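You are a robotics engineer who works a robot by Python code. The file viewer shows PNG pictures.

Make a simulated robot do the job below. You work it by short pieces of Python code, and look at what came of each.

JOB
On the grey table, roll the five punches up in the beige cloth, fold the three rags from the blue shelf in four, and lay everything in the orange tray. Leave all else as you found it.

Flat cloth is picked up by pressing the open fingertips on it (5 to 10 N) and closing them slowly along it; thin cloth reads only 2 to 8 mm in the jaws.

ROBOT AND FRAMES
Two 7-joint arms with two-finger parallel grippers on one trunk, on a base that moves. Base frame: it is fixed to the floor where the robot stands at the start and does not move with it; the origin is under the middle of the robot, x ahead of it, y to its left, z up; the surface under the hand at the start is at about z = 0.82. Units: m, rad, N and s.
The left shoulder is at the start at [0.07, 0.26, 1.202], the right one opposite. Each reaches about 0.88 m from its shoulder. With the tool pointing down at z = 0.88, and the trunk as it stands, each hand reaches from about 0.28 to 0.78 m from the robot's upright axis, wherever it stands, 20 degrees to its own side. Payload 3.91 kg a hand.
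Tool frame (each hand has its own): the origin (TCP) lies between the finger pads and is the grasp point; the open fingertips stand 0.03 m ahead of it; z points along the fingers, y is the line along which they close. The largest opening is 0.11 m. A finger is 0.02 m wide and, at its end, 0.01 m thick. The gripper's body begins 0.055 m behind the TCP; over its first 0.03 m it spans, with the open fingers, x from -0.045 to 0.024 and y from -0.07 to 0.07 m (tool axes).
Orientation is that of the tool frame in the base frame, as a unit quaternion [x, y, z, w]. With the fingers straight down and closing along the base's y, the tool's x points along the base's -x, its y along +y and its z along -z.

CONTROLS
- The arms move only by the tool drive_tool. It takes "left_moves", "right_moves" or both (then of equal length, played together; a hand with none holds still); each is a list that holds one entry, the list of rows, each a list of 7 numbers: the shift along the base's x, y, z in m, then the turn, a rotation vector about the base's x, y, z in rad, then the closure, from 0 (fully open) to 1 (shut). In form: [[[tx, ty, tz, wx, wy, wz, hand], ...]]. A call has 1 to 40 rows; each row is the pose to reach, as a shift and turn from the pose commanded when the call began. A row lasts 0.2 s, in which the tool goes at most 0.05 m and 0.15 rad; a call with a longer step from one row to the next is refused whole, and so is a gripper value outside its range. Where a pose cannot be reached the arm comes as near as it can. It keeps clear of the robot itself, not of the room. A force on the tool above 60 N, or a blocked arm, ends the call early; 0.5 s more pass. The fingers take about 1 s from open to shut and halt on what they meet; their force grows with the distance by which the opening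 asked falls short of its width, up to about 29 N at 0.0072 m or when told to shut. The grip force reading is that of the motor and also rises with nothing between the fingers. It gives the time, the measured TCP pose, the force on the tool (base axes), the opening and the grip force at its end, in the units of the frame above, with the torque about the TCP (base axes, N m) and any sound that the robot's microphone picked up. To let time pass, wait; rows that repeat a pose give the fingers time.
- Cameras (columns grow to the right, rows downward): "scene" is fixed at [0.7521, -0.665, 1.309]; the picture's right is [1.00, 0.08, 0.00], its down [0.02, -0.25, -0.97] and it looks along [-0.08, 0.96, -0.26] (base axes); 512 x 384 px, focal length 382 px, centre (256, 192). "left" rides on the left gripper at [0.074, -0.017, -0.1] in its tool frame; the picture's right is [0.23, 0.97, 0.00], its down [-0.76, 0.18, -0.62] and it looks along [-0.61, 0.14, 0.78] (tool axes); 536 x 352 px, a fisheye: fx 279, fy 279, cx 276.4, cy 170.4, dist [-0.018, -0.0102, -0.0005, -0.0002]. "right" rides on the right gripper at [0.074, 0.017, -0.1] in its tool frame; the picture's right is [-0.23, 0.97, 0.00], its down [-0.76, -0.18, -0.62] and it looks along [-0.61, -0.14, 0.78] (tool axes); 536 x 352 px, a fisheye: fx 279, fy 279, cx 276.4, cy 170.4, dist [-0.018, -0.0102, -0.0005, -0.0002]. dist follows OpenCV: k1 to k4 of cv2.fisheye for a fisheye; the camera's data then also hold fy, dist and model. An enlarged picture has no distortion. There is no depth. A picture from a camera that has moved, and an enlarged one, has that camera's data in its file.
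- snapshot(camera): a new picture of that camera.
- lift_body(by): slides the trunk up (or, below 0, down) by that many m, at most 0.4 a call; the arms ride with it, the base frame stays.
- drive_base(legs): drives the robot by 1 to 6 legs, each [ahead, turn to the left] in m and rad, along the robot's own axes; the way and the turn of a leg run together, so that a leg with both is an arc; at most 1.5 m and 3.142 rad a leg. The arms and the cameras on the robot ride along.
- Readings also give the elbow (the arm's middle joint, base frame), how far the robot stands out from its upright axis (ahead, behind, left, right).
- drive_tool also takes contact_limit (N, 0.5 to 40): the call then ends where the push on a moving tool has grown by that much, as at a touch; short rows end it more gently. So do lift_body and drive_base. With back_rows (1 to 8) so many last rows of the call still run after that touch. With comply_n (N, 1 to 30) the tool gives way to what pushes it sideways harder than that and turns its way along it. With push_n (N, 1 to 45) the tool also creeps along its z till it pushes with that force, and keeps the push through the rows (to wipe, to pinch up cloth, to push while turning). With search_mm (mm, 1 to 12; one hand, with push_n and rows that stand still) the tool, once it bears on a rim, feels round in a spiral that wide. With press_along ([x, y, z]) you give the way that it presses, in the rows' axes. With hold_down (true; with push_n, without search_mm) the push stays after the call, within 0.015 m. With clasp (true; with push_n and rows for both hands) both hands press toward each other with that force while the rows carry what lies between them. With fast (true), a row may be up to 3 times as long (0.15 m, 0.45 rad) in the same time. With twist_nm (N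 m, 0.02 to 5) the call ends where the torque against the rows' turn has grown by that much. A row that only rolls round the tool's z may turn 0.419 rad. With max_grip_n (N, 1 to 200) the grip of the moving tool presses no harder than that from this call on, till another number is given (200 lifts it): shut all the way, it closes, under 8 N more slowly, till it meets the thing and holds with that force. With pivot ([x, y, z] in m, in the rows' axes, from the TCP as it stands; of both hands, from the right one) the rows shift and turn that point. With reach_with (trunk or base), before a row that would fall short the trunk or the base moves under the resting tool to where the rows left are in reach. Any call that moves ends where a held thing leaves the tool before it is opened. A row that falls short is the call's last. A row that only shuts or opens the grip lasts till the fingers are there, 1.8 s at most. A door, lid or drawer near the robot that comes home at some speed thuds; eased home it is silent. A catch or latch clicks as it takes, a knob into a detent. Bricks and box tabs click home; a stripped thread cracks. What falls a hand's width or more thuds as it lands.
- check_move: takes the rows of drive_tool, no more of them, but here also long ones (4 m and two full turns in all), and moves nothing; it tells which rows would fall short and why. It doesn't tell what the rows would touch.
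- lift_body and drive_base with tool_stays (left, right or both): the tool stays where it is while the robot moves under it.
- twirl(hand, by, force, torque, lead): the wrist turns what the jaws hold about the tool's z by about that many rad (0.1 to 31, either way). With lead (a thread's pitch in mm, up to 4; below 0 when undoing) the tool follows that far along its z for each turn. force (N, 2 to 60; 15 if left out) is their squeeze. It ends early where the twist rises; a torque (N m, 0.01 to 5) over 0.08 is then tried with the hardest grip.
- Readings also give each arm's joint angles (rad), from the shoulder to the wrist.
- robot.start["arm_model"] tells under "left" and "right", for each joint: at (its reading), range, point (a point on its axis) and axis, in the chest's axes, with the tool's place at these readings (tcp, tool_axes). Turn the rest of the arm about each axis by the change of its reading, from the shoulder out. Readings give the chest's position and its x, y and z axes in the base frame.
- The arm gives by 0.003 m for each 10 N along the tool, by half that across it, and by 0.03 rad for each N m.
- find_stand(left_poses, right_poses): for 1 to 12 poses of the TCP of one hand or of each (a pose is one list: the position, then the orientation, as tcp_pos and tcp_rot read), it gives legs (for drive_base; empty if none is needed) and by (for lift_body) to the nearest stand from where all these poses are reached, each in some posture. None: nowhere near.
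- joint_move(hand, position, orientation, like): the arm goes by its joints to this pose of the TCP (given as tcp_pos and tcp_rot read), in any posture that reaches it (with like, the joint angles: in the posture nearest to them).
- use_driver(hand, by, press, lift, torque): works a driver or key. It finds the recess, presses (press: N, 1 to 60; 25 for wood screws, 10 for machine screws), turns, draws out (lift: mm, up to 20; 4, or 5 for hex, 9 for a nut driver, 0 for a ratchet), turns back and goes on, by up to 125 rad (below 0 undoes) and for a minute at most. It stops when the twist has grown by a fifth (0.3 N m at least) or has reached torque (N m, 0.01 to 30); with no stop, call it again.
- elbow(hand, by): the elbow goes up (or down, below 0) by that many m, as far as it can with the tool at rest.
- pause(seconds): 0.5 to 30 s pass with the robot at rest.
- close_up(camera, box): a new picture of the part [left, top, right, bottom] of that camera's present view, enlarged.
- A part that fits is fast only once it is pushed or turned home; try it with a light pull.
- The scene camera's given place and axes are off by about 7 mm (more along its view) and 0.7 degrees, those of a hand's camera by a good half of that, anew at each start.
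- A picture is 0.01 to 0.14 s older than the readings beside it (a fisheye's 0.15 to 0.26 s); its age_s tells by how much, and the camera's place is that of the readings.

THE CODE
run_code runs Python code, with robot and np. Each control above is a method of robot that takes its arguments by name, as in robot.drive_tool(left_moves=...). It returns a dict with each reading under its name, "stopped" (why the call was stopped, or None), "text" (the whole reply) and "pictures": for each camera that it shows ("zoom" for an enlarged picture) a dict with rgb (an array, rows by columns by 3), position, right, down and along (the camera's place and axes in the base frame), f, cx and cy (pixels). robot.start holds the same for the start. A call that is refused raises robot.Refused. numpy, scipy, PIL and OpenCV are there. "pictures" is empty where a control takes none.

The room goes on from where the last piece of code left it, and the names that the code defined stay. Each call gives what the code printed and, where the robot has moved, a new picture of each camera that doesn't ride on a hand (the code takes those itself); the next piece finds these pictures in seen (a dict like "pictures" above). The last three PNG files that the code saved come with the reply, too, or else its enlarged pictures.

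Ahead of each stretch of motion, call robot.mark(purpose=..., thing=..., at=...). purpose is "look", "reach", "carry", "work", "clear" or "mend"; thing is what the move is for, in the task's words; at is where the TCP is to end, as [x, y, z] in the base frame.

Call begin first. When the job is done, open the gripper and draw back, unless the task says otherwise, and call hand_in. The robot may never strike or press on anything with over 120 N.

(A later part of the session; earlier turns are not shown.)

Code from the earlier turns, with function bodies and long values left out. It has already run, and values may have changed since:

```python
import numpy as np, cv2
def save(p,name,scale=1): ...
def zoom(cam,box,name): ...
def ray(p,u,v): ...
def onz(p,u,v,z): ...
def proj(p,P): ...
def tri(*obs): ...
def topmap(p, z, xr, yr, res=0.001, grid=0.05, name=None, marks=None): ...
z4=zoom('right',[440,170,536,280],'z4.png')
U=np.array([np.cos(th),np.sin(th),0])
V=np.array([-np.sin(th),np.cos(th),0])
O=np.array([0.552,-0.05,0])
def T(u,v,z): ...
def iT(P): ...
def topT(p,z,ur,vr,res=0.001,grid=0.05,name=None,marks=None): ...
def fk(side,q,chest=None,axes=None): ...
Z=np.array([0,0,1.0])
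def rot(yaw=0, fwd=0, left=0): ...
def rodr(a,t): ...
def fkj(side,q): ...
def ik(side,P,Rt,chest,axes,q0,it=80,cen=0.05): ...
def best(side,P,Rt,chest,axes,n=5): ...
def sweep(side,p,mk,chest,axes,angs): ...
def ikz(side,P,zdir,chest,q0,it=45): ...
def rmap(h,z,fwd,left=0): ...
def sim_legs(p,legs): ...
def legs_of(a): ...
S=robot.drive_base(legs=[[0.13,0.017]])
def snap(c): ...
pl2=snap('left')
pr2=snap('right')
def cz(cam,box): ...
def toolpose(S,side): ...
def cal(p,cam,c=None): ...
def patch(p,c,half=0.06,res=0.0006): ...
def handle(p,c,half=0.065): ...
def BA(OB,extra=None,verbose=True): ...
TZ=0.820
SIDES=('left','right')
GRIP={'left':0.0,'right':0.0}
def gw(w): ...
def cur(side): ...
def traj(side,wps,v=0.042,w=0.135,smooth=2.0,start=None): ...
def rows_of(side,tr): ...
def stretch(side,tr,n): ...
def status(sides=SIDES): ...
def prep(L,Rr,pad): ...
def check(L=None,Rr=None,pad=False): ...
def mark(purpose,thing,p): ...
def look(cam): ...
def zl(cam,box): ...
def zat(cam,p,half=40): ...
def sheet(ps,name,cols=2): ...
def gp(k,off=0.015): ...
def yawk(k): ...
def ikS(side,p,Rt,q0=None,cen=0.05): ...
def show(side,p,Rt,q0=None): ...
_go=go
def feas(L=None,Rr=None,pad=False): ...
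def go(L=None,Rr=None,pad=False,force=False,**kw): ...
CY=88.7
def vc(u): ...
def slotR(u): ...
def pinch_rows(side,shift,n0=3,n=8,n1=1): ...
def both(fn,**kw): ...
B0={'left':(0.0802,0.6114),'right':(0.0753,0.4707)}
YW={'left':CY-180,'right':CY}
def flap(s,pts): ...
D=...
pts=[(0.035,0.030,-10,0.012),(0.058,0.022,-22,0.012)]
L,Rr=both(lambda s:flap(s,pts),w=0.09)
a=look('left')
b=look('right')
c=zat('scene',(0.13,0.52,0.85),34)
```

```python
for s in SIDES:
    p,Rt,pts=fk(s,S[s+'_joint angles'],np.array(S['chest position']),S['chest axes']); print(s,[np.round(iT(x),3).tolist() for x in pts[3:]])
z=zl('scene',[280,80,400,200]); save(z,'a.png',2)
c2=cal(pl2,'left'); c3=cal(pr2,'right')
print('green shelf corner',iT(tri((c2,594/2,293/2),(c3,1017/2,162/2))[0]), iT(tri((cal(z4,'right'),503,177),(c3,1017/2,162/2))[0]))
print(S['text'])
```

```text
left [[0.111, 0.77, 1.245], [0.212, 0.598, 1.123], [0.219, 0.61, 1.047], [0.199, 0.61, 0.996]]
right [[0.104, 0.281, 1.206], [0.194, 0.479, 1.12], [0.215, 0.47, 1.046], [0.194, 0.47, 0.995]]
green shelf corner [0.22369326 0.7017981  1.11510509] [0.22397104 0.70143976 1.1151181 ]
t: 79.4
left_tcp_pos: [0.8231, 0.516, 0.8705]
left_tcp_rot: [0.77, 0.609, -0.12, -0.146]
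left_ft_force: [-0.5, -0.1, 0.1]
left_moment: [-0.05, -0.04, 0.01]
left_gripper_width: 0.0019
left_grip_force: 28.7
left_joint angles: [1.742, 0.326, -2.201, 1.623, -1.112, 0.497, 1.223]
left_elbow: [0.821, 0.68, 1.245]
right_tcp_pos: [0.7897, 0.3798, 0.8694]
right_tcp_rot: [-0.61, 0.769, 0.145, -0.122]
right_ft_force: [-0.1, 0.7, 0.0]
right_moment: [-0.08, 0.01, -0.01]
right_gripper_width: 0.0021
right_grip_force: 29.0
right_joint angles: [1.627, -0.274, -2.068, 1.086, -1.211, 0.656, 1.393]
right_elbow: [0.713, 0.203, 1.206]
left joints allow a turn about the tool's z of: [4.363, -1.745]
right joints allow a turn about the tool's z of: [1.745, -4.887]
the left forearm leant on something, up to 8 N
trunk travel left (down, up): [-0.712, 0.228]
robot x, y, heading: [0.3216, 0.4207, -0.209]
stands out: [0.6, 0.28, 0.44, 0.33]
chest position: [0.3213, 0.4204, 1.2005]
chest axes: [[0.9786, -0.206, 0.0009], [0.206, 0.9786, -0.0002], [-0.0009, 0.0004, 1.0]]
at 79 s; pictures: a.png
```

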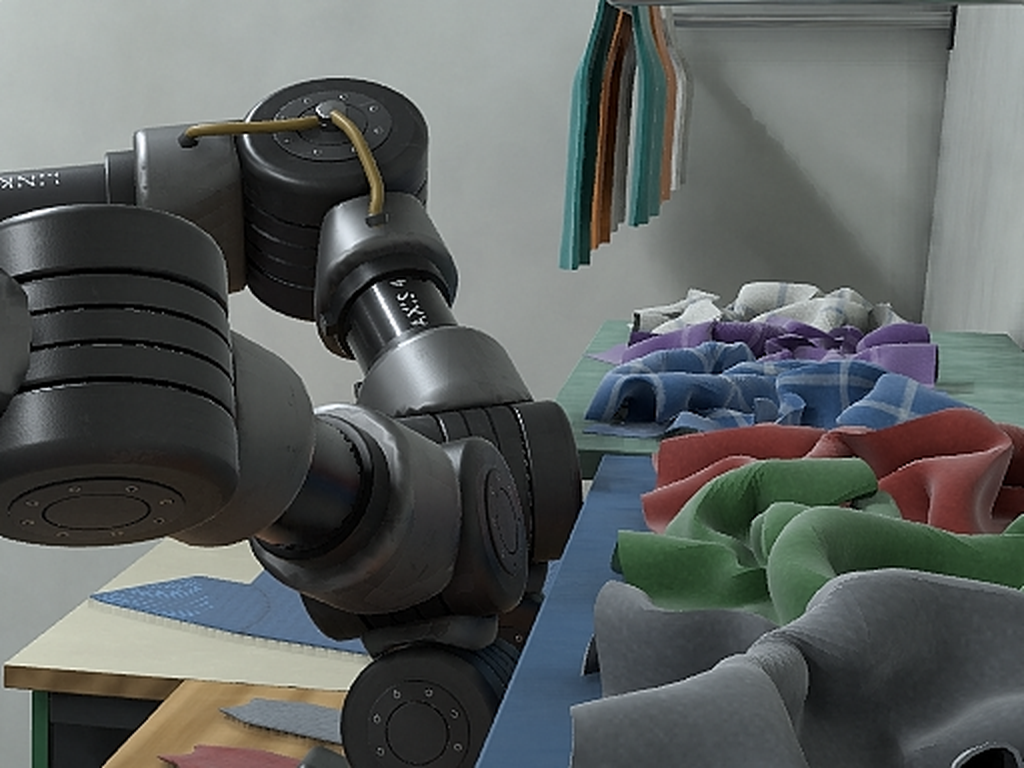

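```python
BOXES={'blue shelf':((0.258,0.0,1.108),(0.53,0.69,1.130)),'green shelf':((0.222,0.70,1.113),(0.53,1.5,1.137)),'wall':((0.51,-2,0),(1,3,3)),
       'table':((0.0,0.0,0.7),(0.52,0.70,TZ)),'left table':((-0.1,0.70,0.7),(0.52,1.5,0.835)),'right table':((-0.1,-0.7,0.7),(0.52,0.0,0.83)),
       'tray front':((0.232,0.025,TZ),(0.238,0.385,0.877)),'tray left':((0.232,0.379,TZ),(0.495,0.385,0.877)),'tray right':((0.232,0.025,TZ),(0.495,0.031,0.877)),'tray back':((0.488,0.025,TZ),(0.495,0.385,0.877))}
SEGS={'bracket R':((0.50,0.045,0.96),(0.32,0.045,1.11)),'bracket L':((0.50,0.645,0.96),(0.32,0.645,1.11))}
MT=np.stack([U,V,Z])
def iTs(P): return (P-O)@MT.T
def hand_spheres(side,P,Q):
    sg=-1 if side=='left' else 1; L=[]
    for x in (-0.016,0.016):
        for y in np.linspace(-0.062,0.062,5):
            for z in (-0.063,-0.095): L.append((x,y,z,0.010,'body'))
    for z in (-0.075,-0.10): L.append((-0.034,0,z,0.018,'body'))
    L+= [(0.08,0.017*sg,-0.106,0.021,'camera'),(0.05,0.012*sg,-0.12,0.012,'camera'),(0,0,-0.125,0.038,'flange'),(0,0,-0.19,0.053,'j6')]
    return [(P+Q@np.array(l[:3]),l[3],l[4]) for l in L]
def spheres(side,P,Q,pts):
    L=hand_spheres(side,P,Q)+[(pts[4],0.058,'j5'),(pts[3],0.075,'elbow')]
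    for t in (0.3,0.55,0.8): L.append((pts[3]*(1-t)+pts[4]*t,0.046,'forearm'))
    for t in (0.3,0.65): L.append((pts[2]*(1-t)+pts[3]*t,0.05,'upper'))
    return L
def room(L):
    C=iTs(np.array([l[0] for l in L])); r=np.array([l[1] for l in L]); out=(9,None,None)
    for n,(lo,hi) in BOXES.items():
        d=np.linalg.norm(np.maximum(np.maximum(np.array(lo)-C,C-np.array(hi)),0),axis=1)-r; i=d.argmin()
        if d[i]<out[0]: out=(float(d[i]),L[i][2],n)
    for n,(a,b) in SEGS.items():
        a=np.array(a); b=np.array(b); t=np.clip((C-a)@(b-a)/((b-a)@(b-a)),0,1); d=np.linalg.norm(C-a-t[:,None]*(b-a),axis=1)-r-0.008; i=d.argmin()
        if d[i]<out[0]: out=(float(d[i]),L[i][2],n)
    return out
def clearance(side,tr,q=None,chest=None):
    q=np.array(S[side+'_joint angles']) if q is None else q; out=[]
    for P,Q,g in tr:
        q,ep,er,pts=ik(side,P,Q,np.array(S['chest position']) if chest is None else chest,S['chest axes'],q,it=12,cen=0)
        out.append(room(spheres(side,P,Q,pts)))
    return out
def go(L=None,Rr=None,pad=False,force=False,minc=0.008,**kw):
    ok,txt=feas(L,Rr,pad)
    if not ok and not force: raise RuntimeError('not moved: '+txt)
    for s,t in (('left',L),('right',Rr)):
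        if t:
            c=clearance(s,t); k=int(np.argmin([x[0] for x in c]))
            if c[k][0]<0.025: print('  clearance',s,'row',k,np.round(c[k][0],3),c[k][1:])
            if c[k][0]<minc: raise RuntimeError('not moved: too near')
    if not _go(L,Rr,pad,**kw) and 'contact_limit' not in kw: raise RuntimeError('stopped: '+str(S['stopped']))
print('now',clearance('left',[(*cur('left'),1)]),clearance('right',[(*cur('right'),1)]))
print('front rod',iT(onz(c,520/2,555/2,0.828)))
pts=[(0.070,0.022,-4,0.010),(0.090,0.017,0,0.010),(0.096,0.006,0,0.008)]
L,Rr=both(lambda s:flap(s,pts),w=0.10)
print([round(x[0],3) for x in clearance('left',L)])
mark('work','tuck the flap down in front of the punches',(0.176,0.609,TZ+0.036))
go(L,Rr,minc=-0.02)
a=look('left'); b=look('right'); c=zat('scene',(0.14,0.52,0.85),34)
sheet([a,b],'a.png'); save(c,'b.png',2)
```

```text
now [(-0.011852920923904726, 'j5', 'blue shelf')] [(0.005408164008950632, 'j5', 'blue shelf')]
front rod [0.14146927 0.46573196 0.828     ]
[-0.008, 0.003, 0.018, 0.03, 0.035, 0.033, 0.03, 0.027, 0.026]
  clearance left row 0 -0.008 ('j5', 'blue shelf')
  clearance right row 0 0.009 ('j5', 'blue shelf')
  >> ["left joints allow a turn about the tool's z of: [4.363, -1.745]", "right joints allow a turn about the tool's z of: [1.571, -2.618]", 'the left forearm leant on something, up to 7 N']
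t 81.5 9 rows
left tcp [0.1765 0.6095 0.8566] tip [0.1765 0.6095 0.8266] z [ 0.  0. -1.] F [-1.3 -1.1  3.3] w 0.0019 gf 28.8 q [1.75, 0.39, -2.19, 1.83, -1.0, 0.03, 1.36] elb [0.1  0.79 1.25]
right tcp [0.1719 0.4682 0.856 ] tip [0.1718 0.4682 0.826 ] z [-0.01 -0.   -1.  ] F [0.2 1.8 1.9] w 0.0021 gf 29.0 q [1.65, -0.21, -2.04, 1.34, -1.12, 0.19, 1.6] elb [0.11 0.26 1.22]
at 82 s; pictures: scene, a.png, b.png
```

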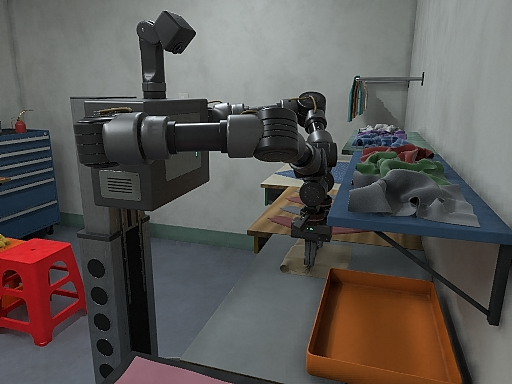

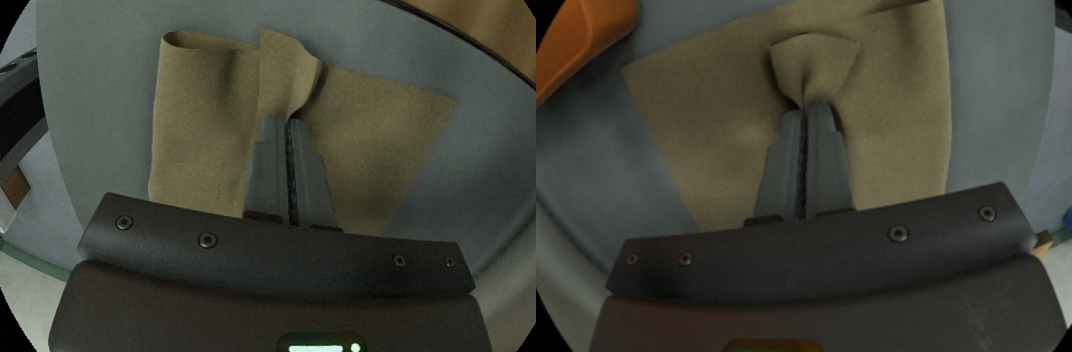

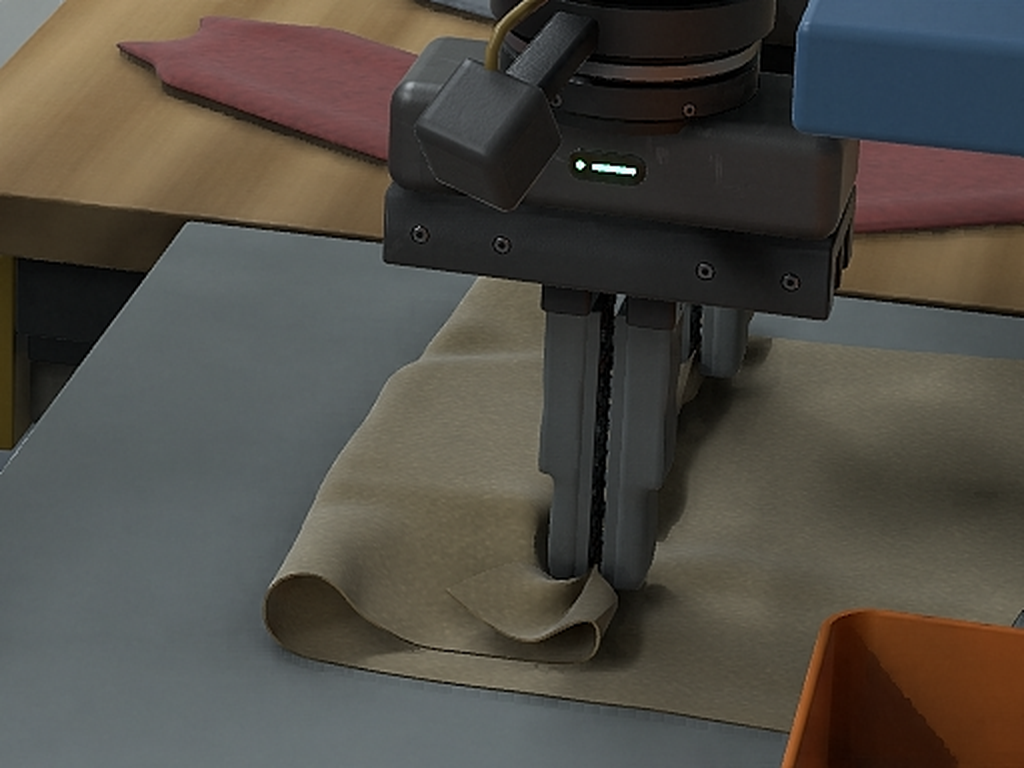

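```python
sheet([topT(a,0.828,(0.04,0.32),(0.50,0.70),res=0.0005,grid=0.02),topT(b,0.828,(0.04,0.32),(0.38,0.58),res=0.0005,grid=0.02)],'a.png')
sheet([zat('left',(0.14,0.60,0.83),70),zat('right',(0.14,0.48,0.83),70)],'b.png')
```

```text
at 82 s; pictures: a.png, b.png
```

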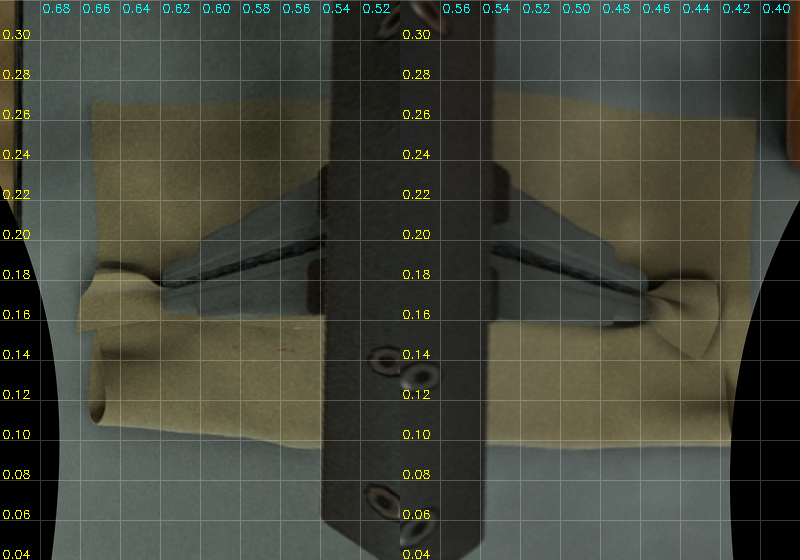

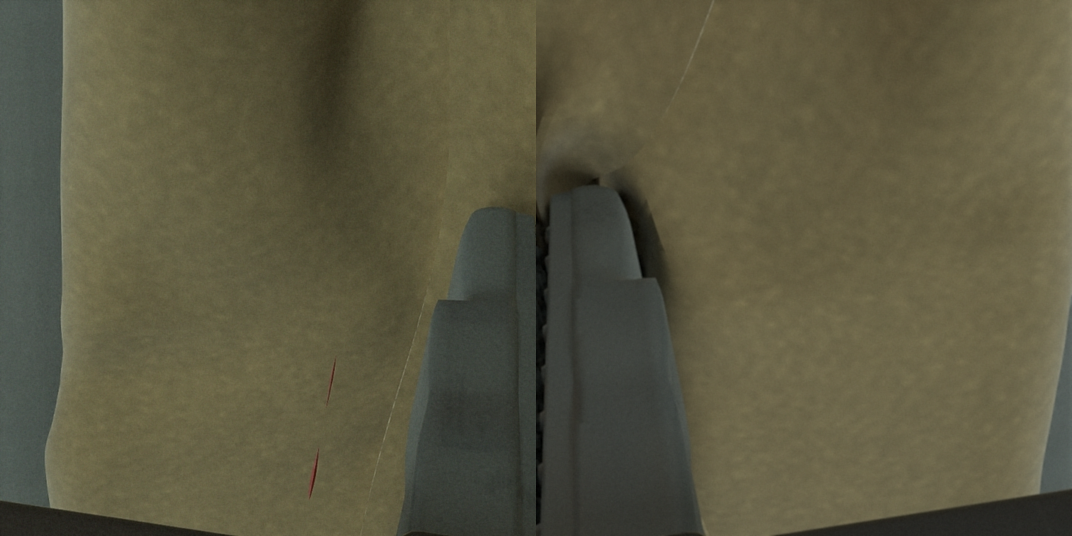

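```python
pts=[(0.088,0.0055,0,0.006),(0.052,0.005,-6,0.007)]
L,Rr=both(lambda s:flap(s,pts),w=0.10)
mark('work','tighten the first turn of the cloth',(0.135,0.609,TZ+0.035))
go(L,Rr)
a=look('left'); b=look('right'); c=zat('scene',(0.12,0.52,0.85),34)
sheet([topT(a,0.828,(0.02,0.30),(0.50,0.70),res=0.0005,grid=0.02),topT(b,0.828,(0.02,0.30),(0.38,0.58),res=0.0005,grid=0.02)],'a.png'); save(c,'b.png',2)
```

```text
>> ["left joints allow a turn about the tool's z of: [4.538, -1.571]", "right joints allow a turn about the tool's z of: [1.396, -3.142]"]
t 84.4 9 rows
left tcp [0.1375 0.6102 0.8559] tip [0.1345 0.61   0.8261] z [-0.1  -0.   -0.99] F [ 0.8 -0.5  4.2] w 0.0019 gf 29.1 q [1.74, 0.42, -2.17, 1.91, -1.03, 0.08, 1.41] elb [0.1  0.8  1.24]
right tcp [0.1307 0.4692 0.8552] tip [0.1277 0.4693 0.8254] z [-0.1   0.   -0.99] F [1.1 0.6 1.1] w 0.0021 gf 28.9 q [1.63, -0.19, -1.98, 1.43, -1.15, 0.22, 1.66] elb [0.11 0.25 1.21]
at 84 s; pictures: scene, a.png, b.png
```

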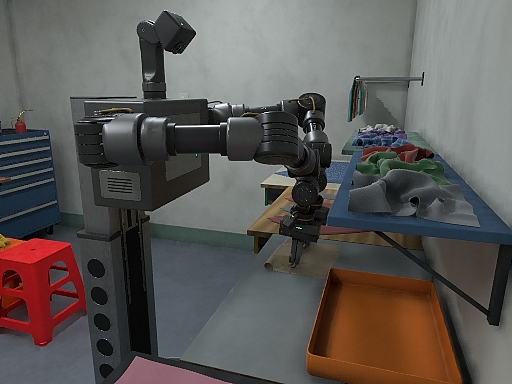

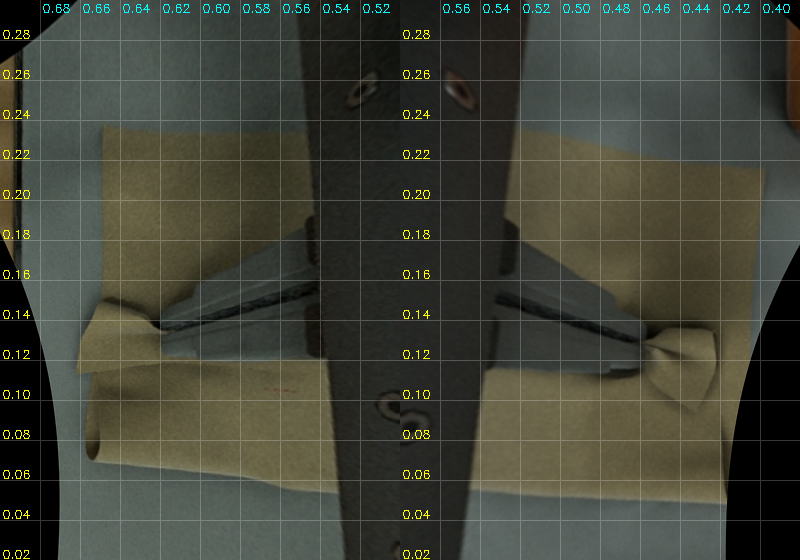

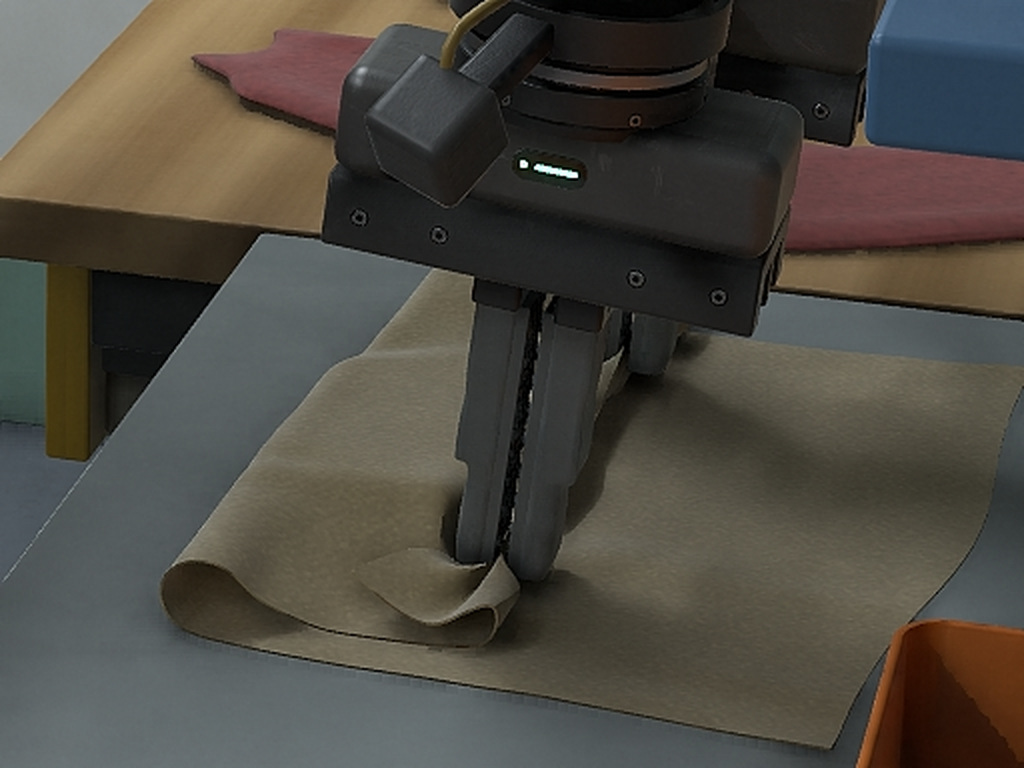

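```python
mark('clear','near edge of the beige cloth',(0.14,0.61,0.89))
tl=iT(cur('left')[0]); trr=iT(cur('right')[0])
L=traj('left',[dict(tip=(0.141,0.610,0.828),R=rot(YW['left'],0),g=gw(0.016),n=3),dict(tip=(0.143,0.610,0.86),v=0.015),dict(tip=(0.10,0.56,0.872),g=gw(0.092),v=0.02),dict(tip=(0.089,0.538,0.862),v=0.02)])
Rr=traj('right',[dict(tip=(0.134,0.469,0.828),R=rot(YW['right'],0),g=gw(0.016),n=3),dict(tip=(0.136,0.466,0.86),v=0.015),dict(tip=(0.08,0.31,0.93),v=0.035)])
print(len(L),len(Rr))
go(L,Rr,pad=True)
a=look('left'); b=look('right'); c=zat('scene',(0.10,0.52,0.85),34)
sheet([topT(a,0.828,(0.0,0.26),(0.44,0.70),res=0.0005,grid=0.02),topT(b,0.828,(0.0,0.26),(0.38,0.68),res=0.0005,grid=0.02)],'a.png'); save(c,'b.png',2)
```

```text
12 13
  >> ["left joints allow a turn about the tool's z of: [4.712, -1.222]", "right joints allow a turn about the tool's z of: [1.047, -4.887]"]
t 87.4 13 rows
left tcp [0.0904 0.5382 0.8921] tip [0.0903 0.5382 0.8621] z [-0. -0. -1.] F [-0.5  0.3  0. ] w 0.0924 gf 0.1 q [1.8, 0.26, -2.08, 2.13, -1.08, -0.04, 1.78] elb [0.12 0.74 1.27]
right tcp [0.0795 0.3098 0.9593] tip [0.0794 0.3098 0.9293] z [-0.01  0.   -1.  ] F [-0.   0.1  0.4] w 0.0151 gf 0.0 q [1.87, 0.25, -1.87, 2.19, -1.22, 0.11, 1.93] elb [0.11 0.09 1.3 ]
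at 87 s; pictures: scene, a.png, b.png
```

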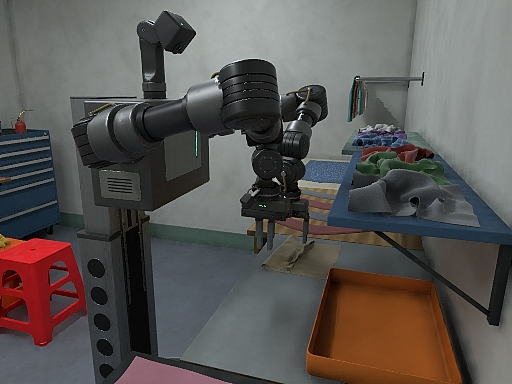

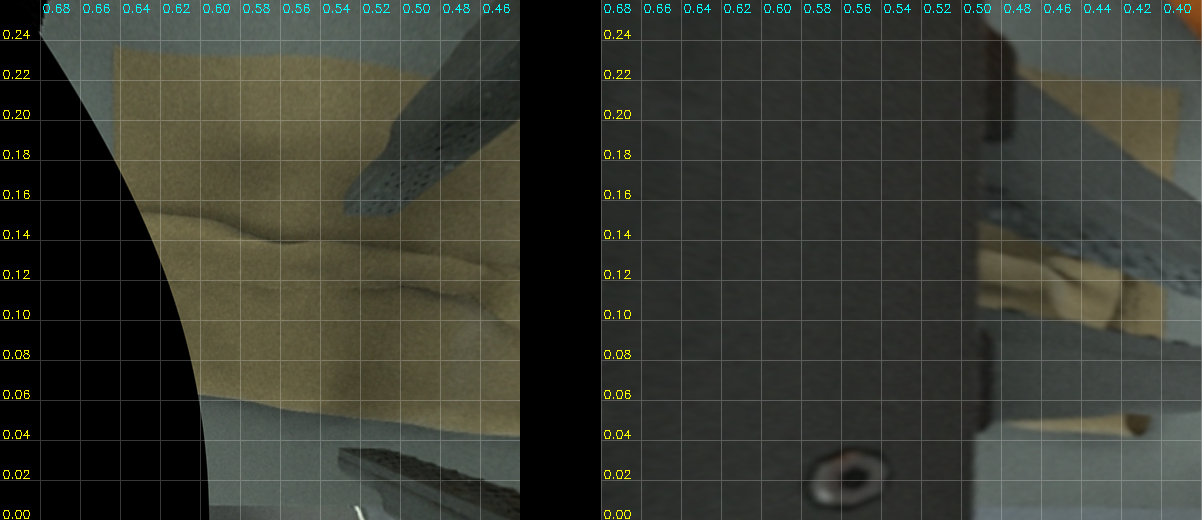

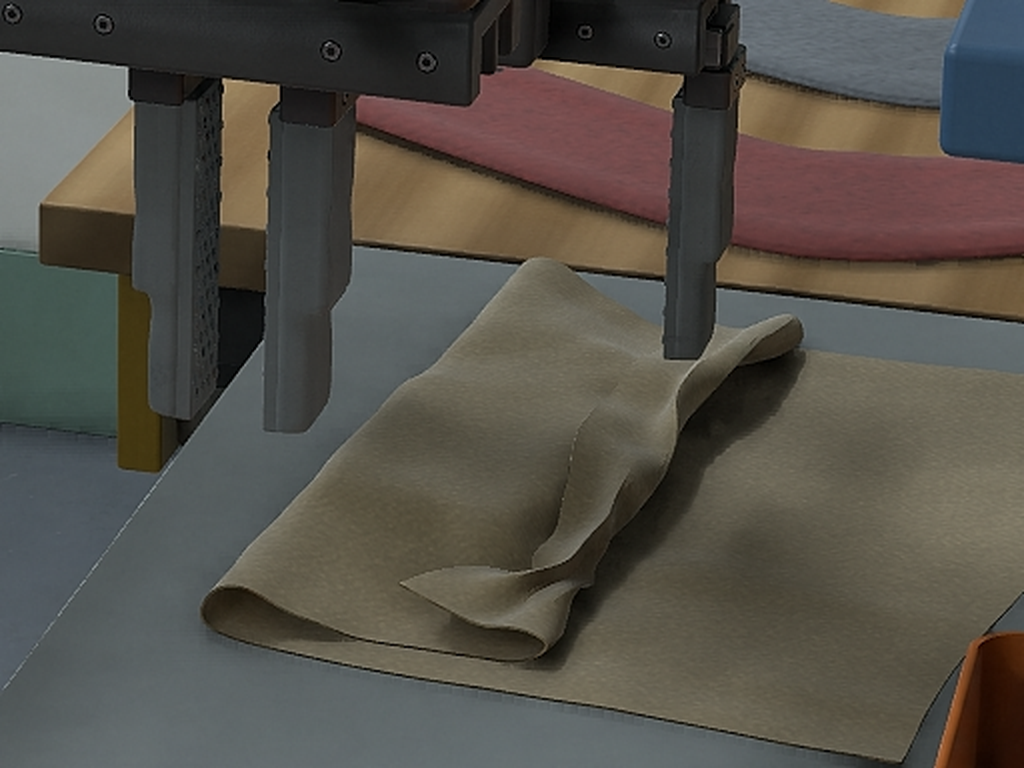

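```python
YL=-95.0
mark('work','bunch the punches in the cloth',(0.129,0.533,0.853))
go(traj('left',[dict(tip=(0.097,0.536,0.85),R=rot(YL),g=gw(0.104),v=0.015,n=2),dict(tip=(0.097,0.536,0.823),v=0.012)]))
go(traj('left',[dict(tip=(0.129,0.533,0.823),g=gw(0.040),n=11),dict(n=1)],smooth=1))
a=look('left'); c=zat('scene',(0.13,0.52,0.85),34)
sheet([a,topT(a,0.828,(0.04,0.30),(0.44,0.70),res=0.0005,grid=0.02)],'a.png'); save(c,'b.png',2)
```

```text
>> ["left joints allow a turn about the tool's z of: [4.712, -1.396]"]
t 89.2 7 rows
left tcp [0.0968 0.5364 0.8525] tip [0.0968 0.5364 0.8225] z [ 0.  0. -1.] F [-0.4  0.2  0.1] w 0.1023 gf 0.0 q [1.72, 0.23, -2.13, 2.05, -1.03, -0.1, 1.66] elb [0.12 0.73 1.24]
  off left [-0.0049  0.0001  0.0004] 0.006
  >> ["left joints allow a turn about the tool's z of: [4.712, -1.396]", 'stopped in row 10 (left hand): the held thing left the tool; the commanded pose is now the measured one']
STOPPED stopped in row 10 (left hand): the held thing left the tool; the commanded pose is now the measured one
t 91.4 13 rows
left tcp [0.1241 0.533  0.8534] tip [0.1239 0.5332 0.8234] z [-0.  0. -1.] F [-1.1  0.3  0.1] w 0.0487 gf 0.9 q [1.72, 0.23, -2.13, 1.94, -1.03, -0.04, 1.58] elb [0.12 0.73 1.24]
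Traceback (most recent call last):
  File "code38", line 5, in <module>
    go(traj('left',[dict(tip=(0.129,0.533,0.823),g=gw(0.040),n=11),dict(n=1)],smooth=1))
    ~~^^^^^^^^^^^^^^^^^^^^^^^^^^^^^^^^^^^^^^^^^^^^^^^^^^^^^^^^^^^^^^^^^^^^^^^^^^^^^^^^^^
  File "code34", line 44, in go
    if not _go(L,Rr,pad,**kw) and 'contact_limit' not in kw: raise RuntimeError('stopped: '+str(S['stopped']))
                                                             ^^^^^^^^^^^^^^^^^^^^^^^^^^^^^^^^^^^^^^^^^^^^^^^^^
RuntimeError: stopped: stopped in row 10 (left hand): the held thing left the tool; the commanded pose is now the measured one
at 91 s; pictures: scene
```

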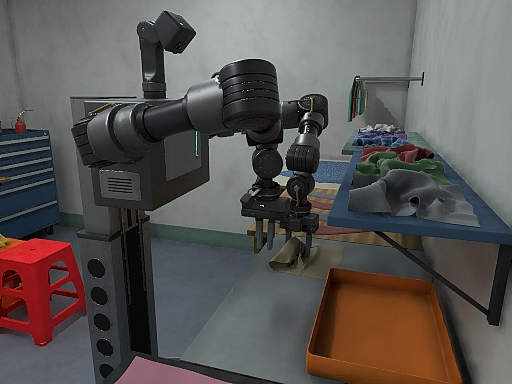

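```python
GRIP['left']=gw(S['left_gripper_width'])
a=look('left'); c=zat('scene',(0.13,0.52,0.85),34)
sheet([a,topT(a,0.828,(0.04,0.30),(0.44,0.70),res=0.0005,grid=0.02)],'a.png'); save(c,'b.png',2)
```

```text
at 91 s; pictures: a.png, b.png
```

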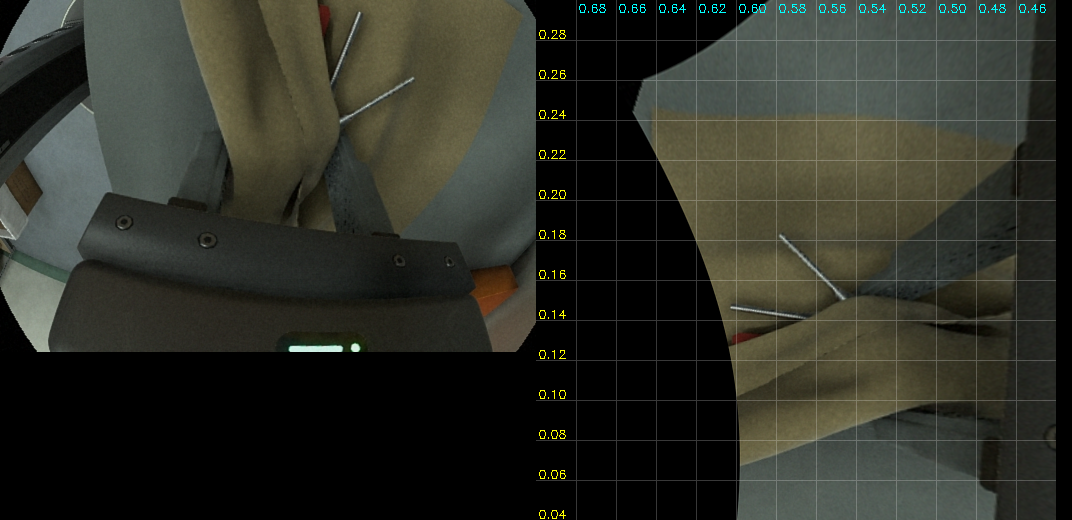

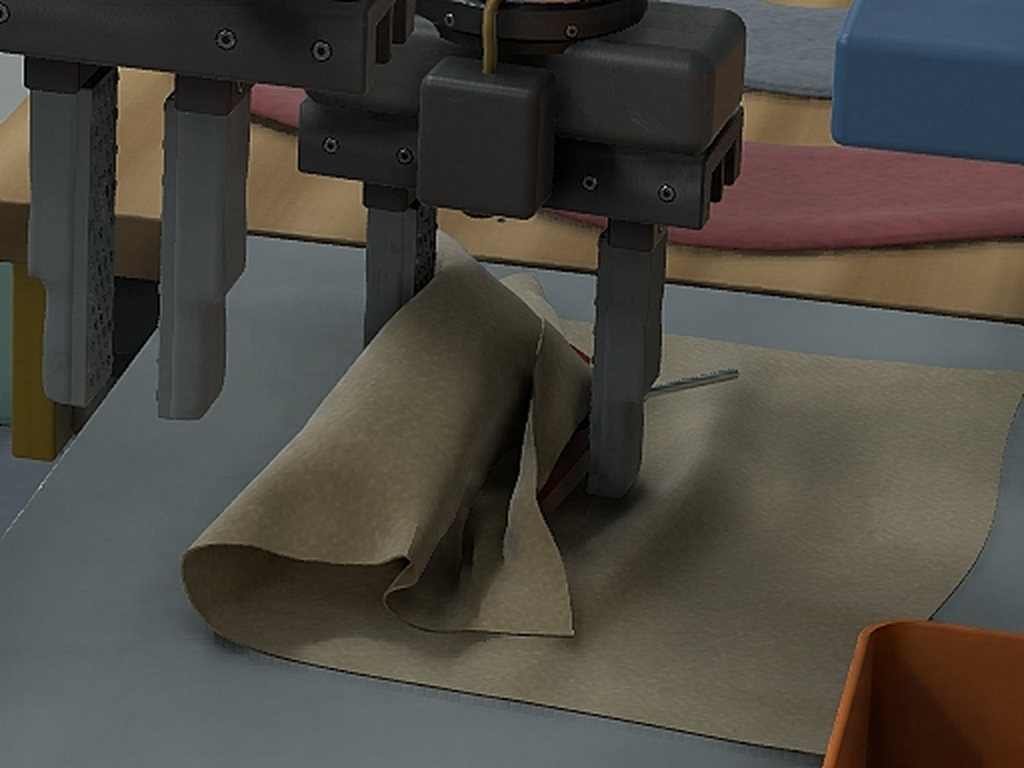

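```python
a1=zl('left',[230,0,430,200]); a2=zl('left',[180,80,380,250]); b=look('right'); c2=zl('scene',[280,235,330,273])
sheet([a1,a2,b,c2],'a.png')
for uv in [(413,78),(341,123),(359,12),(332,85),(326,8),(323,38)]: print(uv,np.round(iT(onz(a,*uv,0.828)),3))
```

```text
(413, 78) [0.183 0.578 0.828]
(341, 123) [0.152 0.545 0.828]
(359, 12) [0.146 0.603 0.828]
(332, 85) [0.142 0.565 0.828]
(326, 8) [0.132 0.601 0.828]
(323, 38) [0.133 0.587 0.828]
at 91 s; pictures: a.png
```

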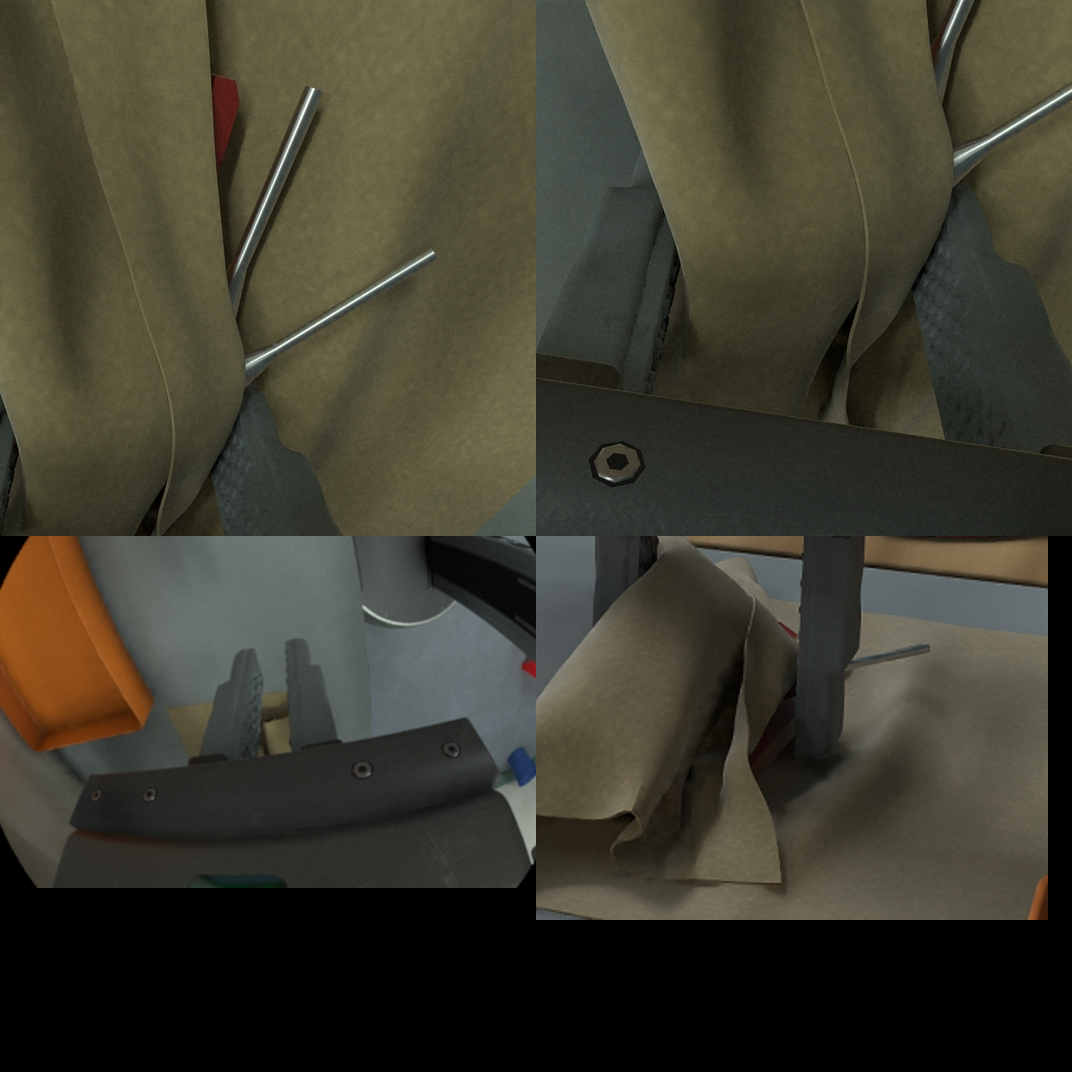

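```python
print('pin tip',tri((a,413,78),(c,738/2,373/2)), iT(tri((a,413,78),(c,738/2,373/2))[0]))
mark('mend','askew punch in the beige cloth',(0.197,0.572,0.856))
go(traj('left',[dict(tip=(0.126,0.533,0.826),g=gw(0.060),n=2),dict(tip=(0.13,0.535,0.875),v=0.018),dict(tip=(0.20,0.572,0.868),R=rot(YL,15),g=gw(0.004),v=0.02),dict(tip=(0.206,0.572,0.845),v=0.015)]))
a=look('left'); c=zat('scene',(0.13,0.52,0.85),34)
sheet([a,topT(a,0.828,(0.04,0.30),(0.44,0.70),res=0.0005,grid=0.02)],'a.png'); save(c,'b.png',2)
```

```text
pin tip (array([0.84726959, 0.48106012, 0.83711233]), [0.0018876254974866532, 0.001887625497486762]) [0.17941713 0.58053292 0.83711233]
  >> ["left joints allow a turn about the tool's z of: [4.538, -1.571]"]
t 94.3 12 rows
left tcp [0.1987 0.5719 0.8738] tip [0.2064 0.5719 0.8448] z [ 0.26  0.   -0.97] F [-0.6  0.3  0.1] w 0.004 gf 0.1 q [1.77, 0.32, -2.16, 1.92, -1.01, -0.26, 1.46] elb [0.11 0.77 1.26]
at 94 s; pictures: scene, a.png, b.png
```

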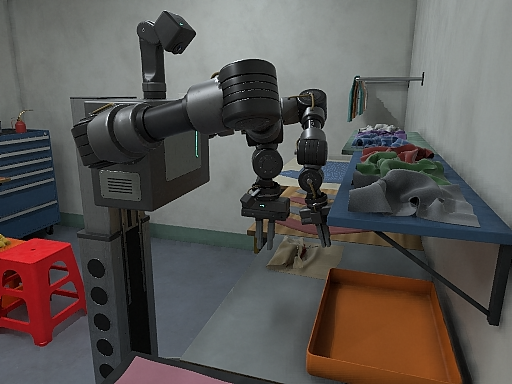

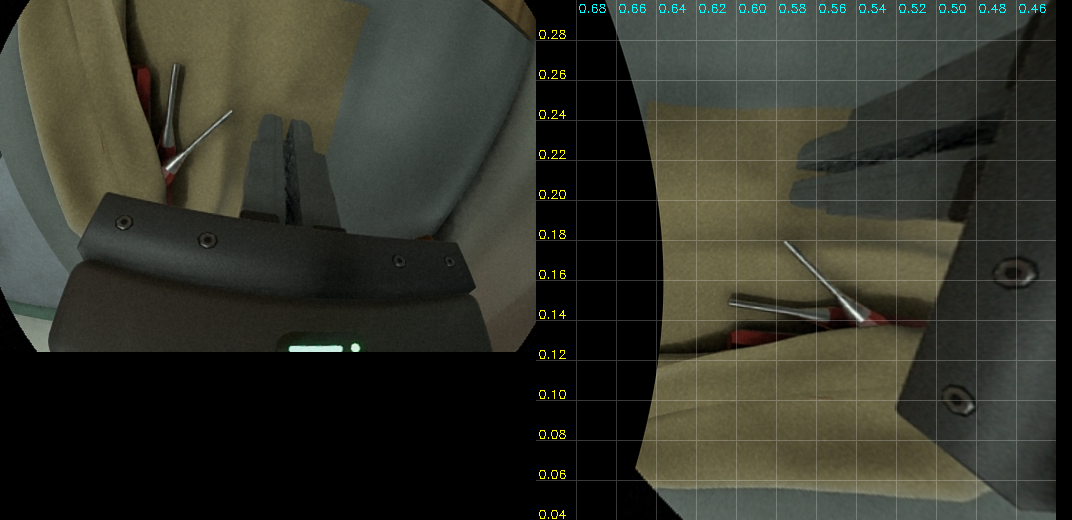

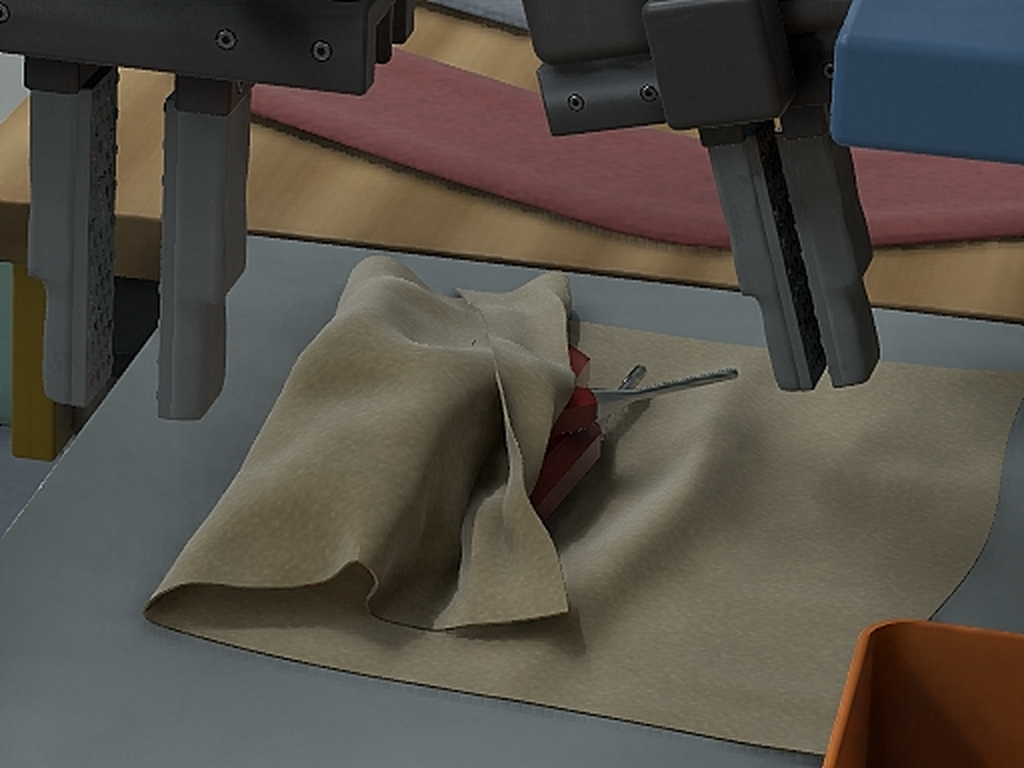

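```python
az=zl('left',[130,50,260,200]); c2=zl('scene',[280,235,330,273]); sheet([az,c2],'a.png')
A1=a1
```

```text
at 94 s; pictures: a.png
```

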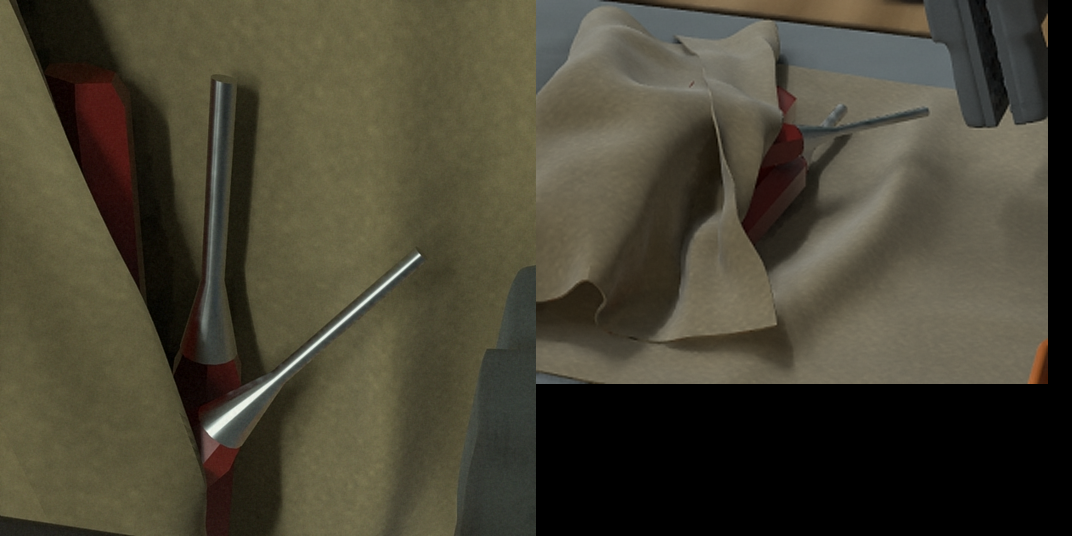

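```python
Xt,e=tri((az,421,255),(A1,433,254),(c2,929-536,112)); print(iT(Xt),e)
Xt2,e=tri((az,421,255),(A1,433,254)); print(iT(Xt2),e)
Xc,e=tri((az,283,375),(A1,280,350)); print(iT(Xc),e)
Xp,e=tri((az,223,78),(A1,313,90),(c2,842-536,106)); print('other pin',iT(Xp),e)
Xp,e=tri((az,223,78),(A1,313,90)); print('other pin',iT(Xp),e)
for z in (0.836,0.84): print(iT(onz(az,421,255,z)),iT(onz(az,222,428,z)))
print('L handle end',iT(onz(az,88,75,0.83)))
```

```text
[0.17913901 0.58010751 0.83735123] [0.0008246297480506217, 0.0012671065759005565, 0.002046634132758861]
[0.17840661 0.57958298 0.83636008] [0.0001451316382167691, 0.00014513163821693438]
[0.15488763 0.55464019 0.8352953 ] [0.00022992554389294234, 0.00022992554389302357]
other pin [0.14913901 0.60307627 0.82629525] [0.0003122702791023616, 0.001712397860490326, 0.001628731124949266]
other pin [0.14885395 0.60214287 0.8220166 ] [6.805403030409862e-05, 6.80540303041285e-05]
[0.17854491 0.5792541  0.836     ] [0.14346159 0.54399154 0.836     ]
[0.17790264 0.58132062 0.84      ] [0.14389794 0.54714219 0.84      ]
L handle end [0.13151469 0.60379192 0.83      ]
at 94 s; pictures: none, as the robot has not moved
```

```python
mark('mend','askew punch in the beige cloth',(0.169,0.570,0.8615))
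go(traj('left',[dict(tip=(0.185,0.574,0.856),R=rot(-120,5),g=gw(0.016),v=0.015),dict(tip=(0.169,0.570,0.851),R=rot(-135),v=0.015),dict(tip=(0.169,0.570,0.8315),v=0.01)]))
a0=zat('left',(0.169,0.57,0.837),50)
go(traj('left',[dict(g=1.0,n=3)],smooth=0))
a=zat('left',(0.169,0.57,0.837),50); sheet([a0,a],'a.png')
```

```text
>> ["left joints allow a turn about the tool's z of: [3.84, -2.269]"]
t 96.6 10 rows
left tcp [0.1682 0.5702 0.8611] tip [0.1682 0.5701 0.8311] z [-0. -0. -1.] F [-0.3  0.3  0. ] w 0.0166 gf 0.1 q [1.78, 0.29, -2.21, 1.84, -0.96, 0.05, 0.71] elb [0.11 0.76 1.26]
  >> ["left joints allow a turn about the tool's z of: [3.84, -2.269]"]
t 98.0 3 rows
left tcp [0.1686 0.5704 0.8617] tip [0.1685 0.5703 0.8317] z [-0. -0. -1.] F [-0.5  0.1  0.5] w 0.0023 gf 28.4 q [1.78, 0.29, -2.21, 1.84, -0.96, 0.05, 0.71] elb [0.11 0.76 1.26]
at 98 s; pictures: scene, a.png
```

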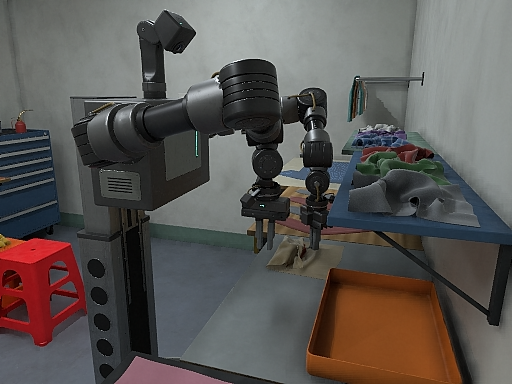

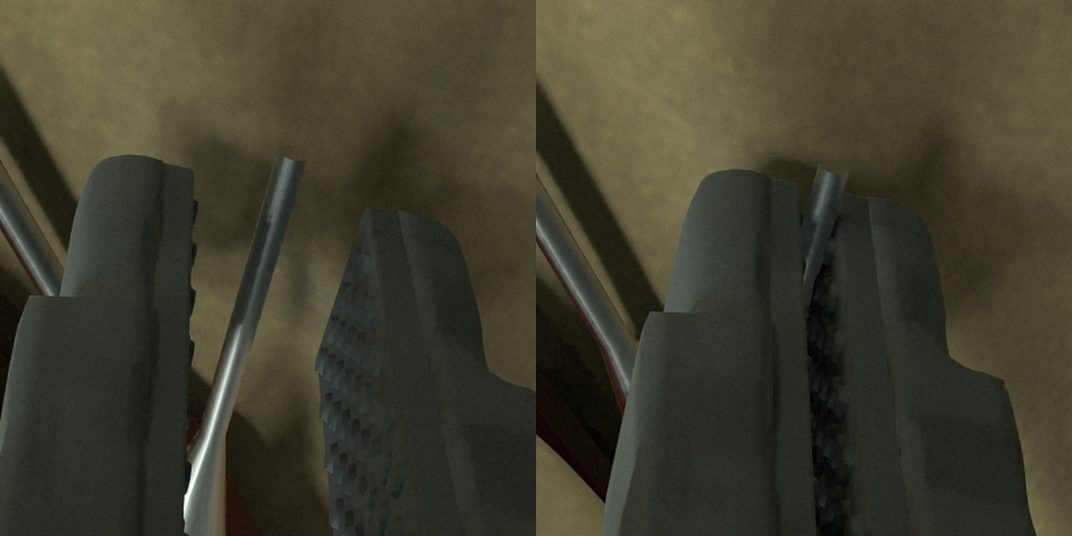

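```python
go(traj('left',[dict(tip=(0.167,0.572,0.8365),R=rot(-133),n=1.5),dict(tip=(0.150,0.587,0.8375),R=rot(-115),w=0.09),dict(tip=(0.129,0.592,0.8365),R=rot(-97),w=0.09)]))
a=look('left'); c=zl('scene',[266,228,336,281])
sheet([a,topT(a,0.832,(0.03,0.29),(0.44,0.70),res=0.0005,grid=0.02)],'a.png'); save(c,'b.png',2)
```

```text
>> ["left joints allow a turn about the tool's z of: [4.538, -1.571]"]
t 100.7 11 rows
left tcp [0.1292 0.5917 0.8663] tip [0.1291 0.5917 0.8363] z [-0.  0. -1.] F [-0.2  0.1 -0.7] w 0.0023 gf 28.7 q [1.77, 0.38, -2.16, 2.01, -1.03, -0.04, 1.44] elb [0.11 0.79 1.25]
at 101 s; pictures: scene, a.png, b.png
```

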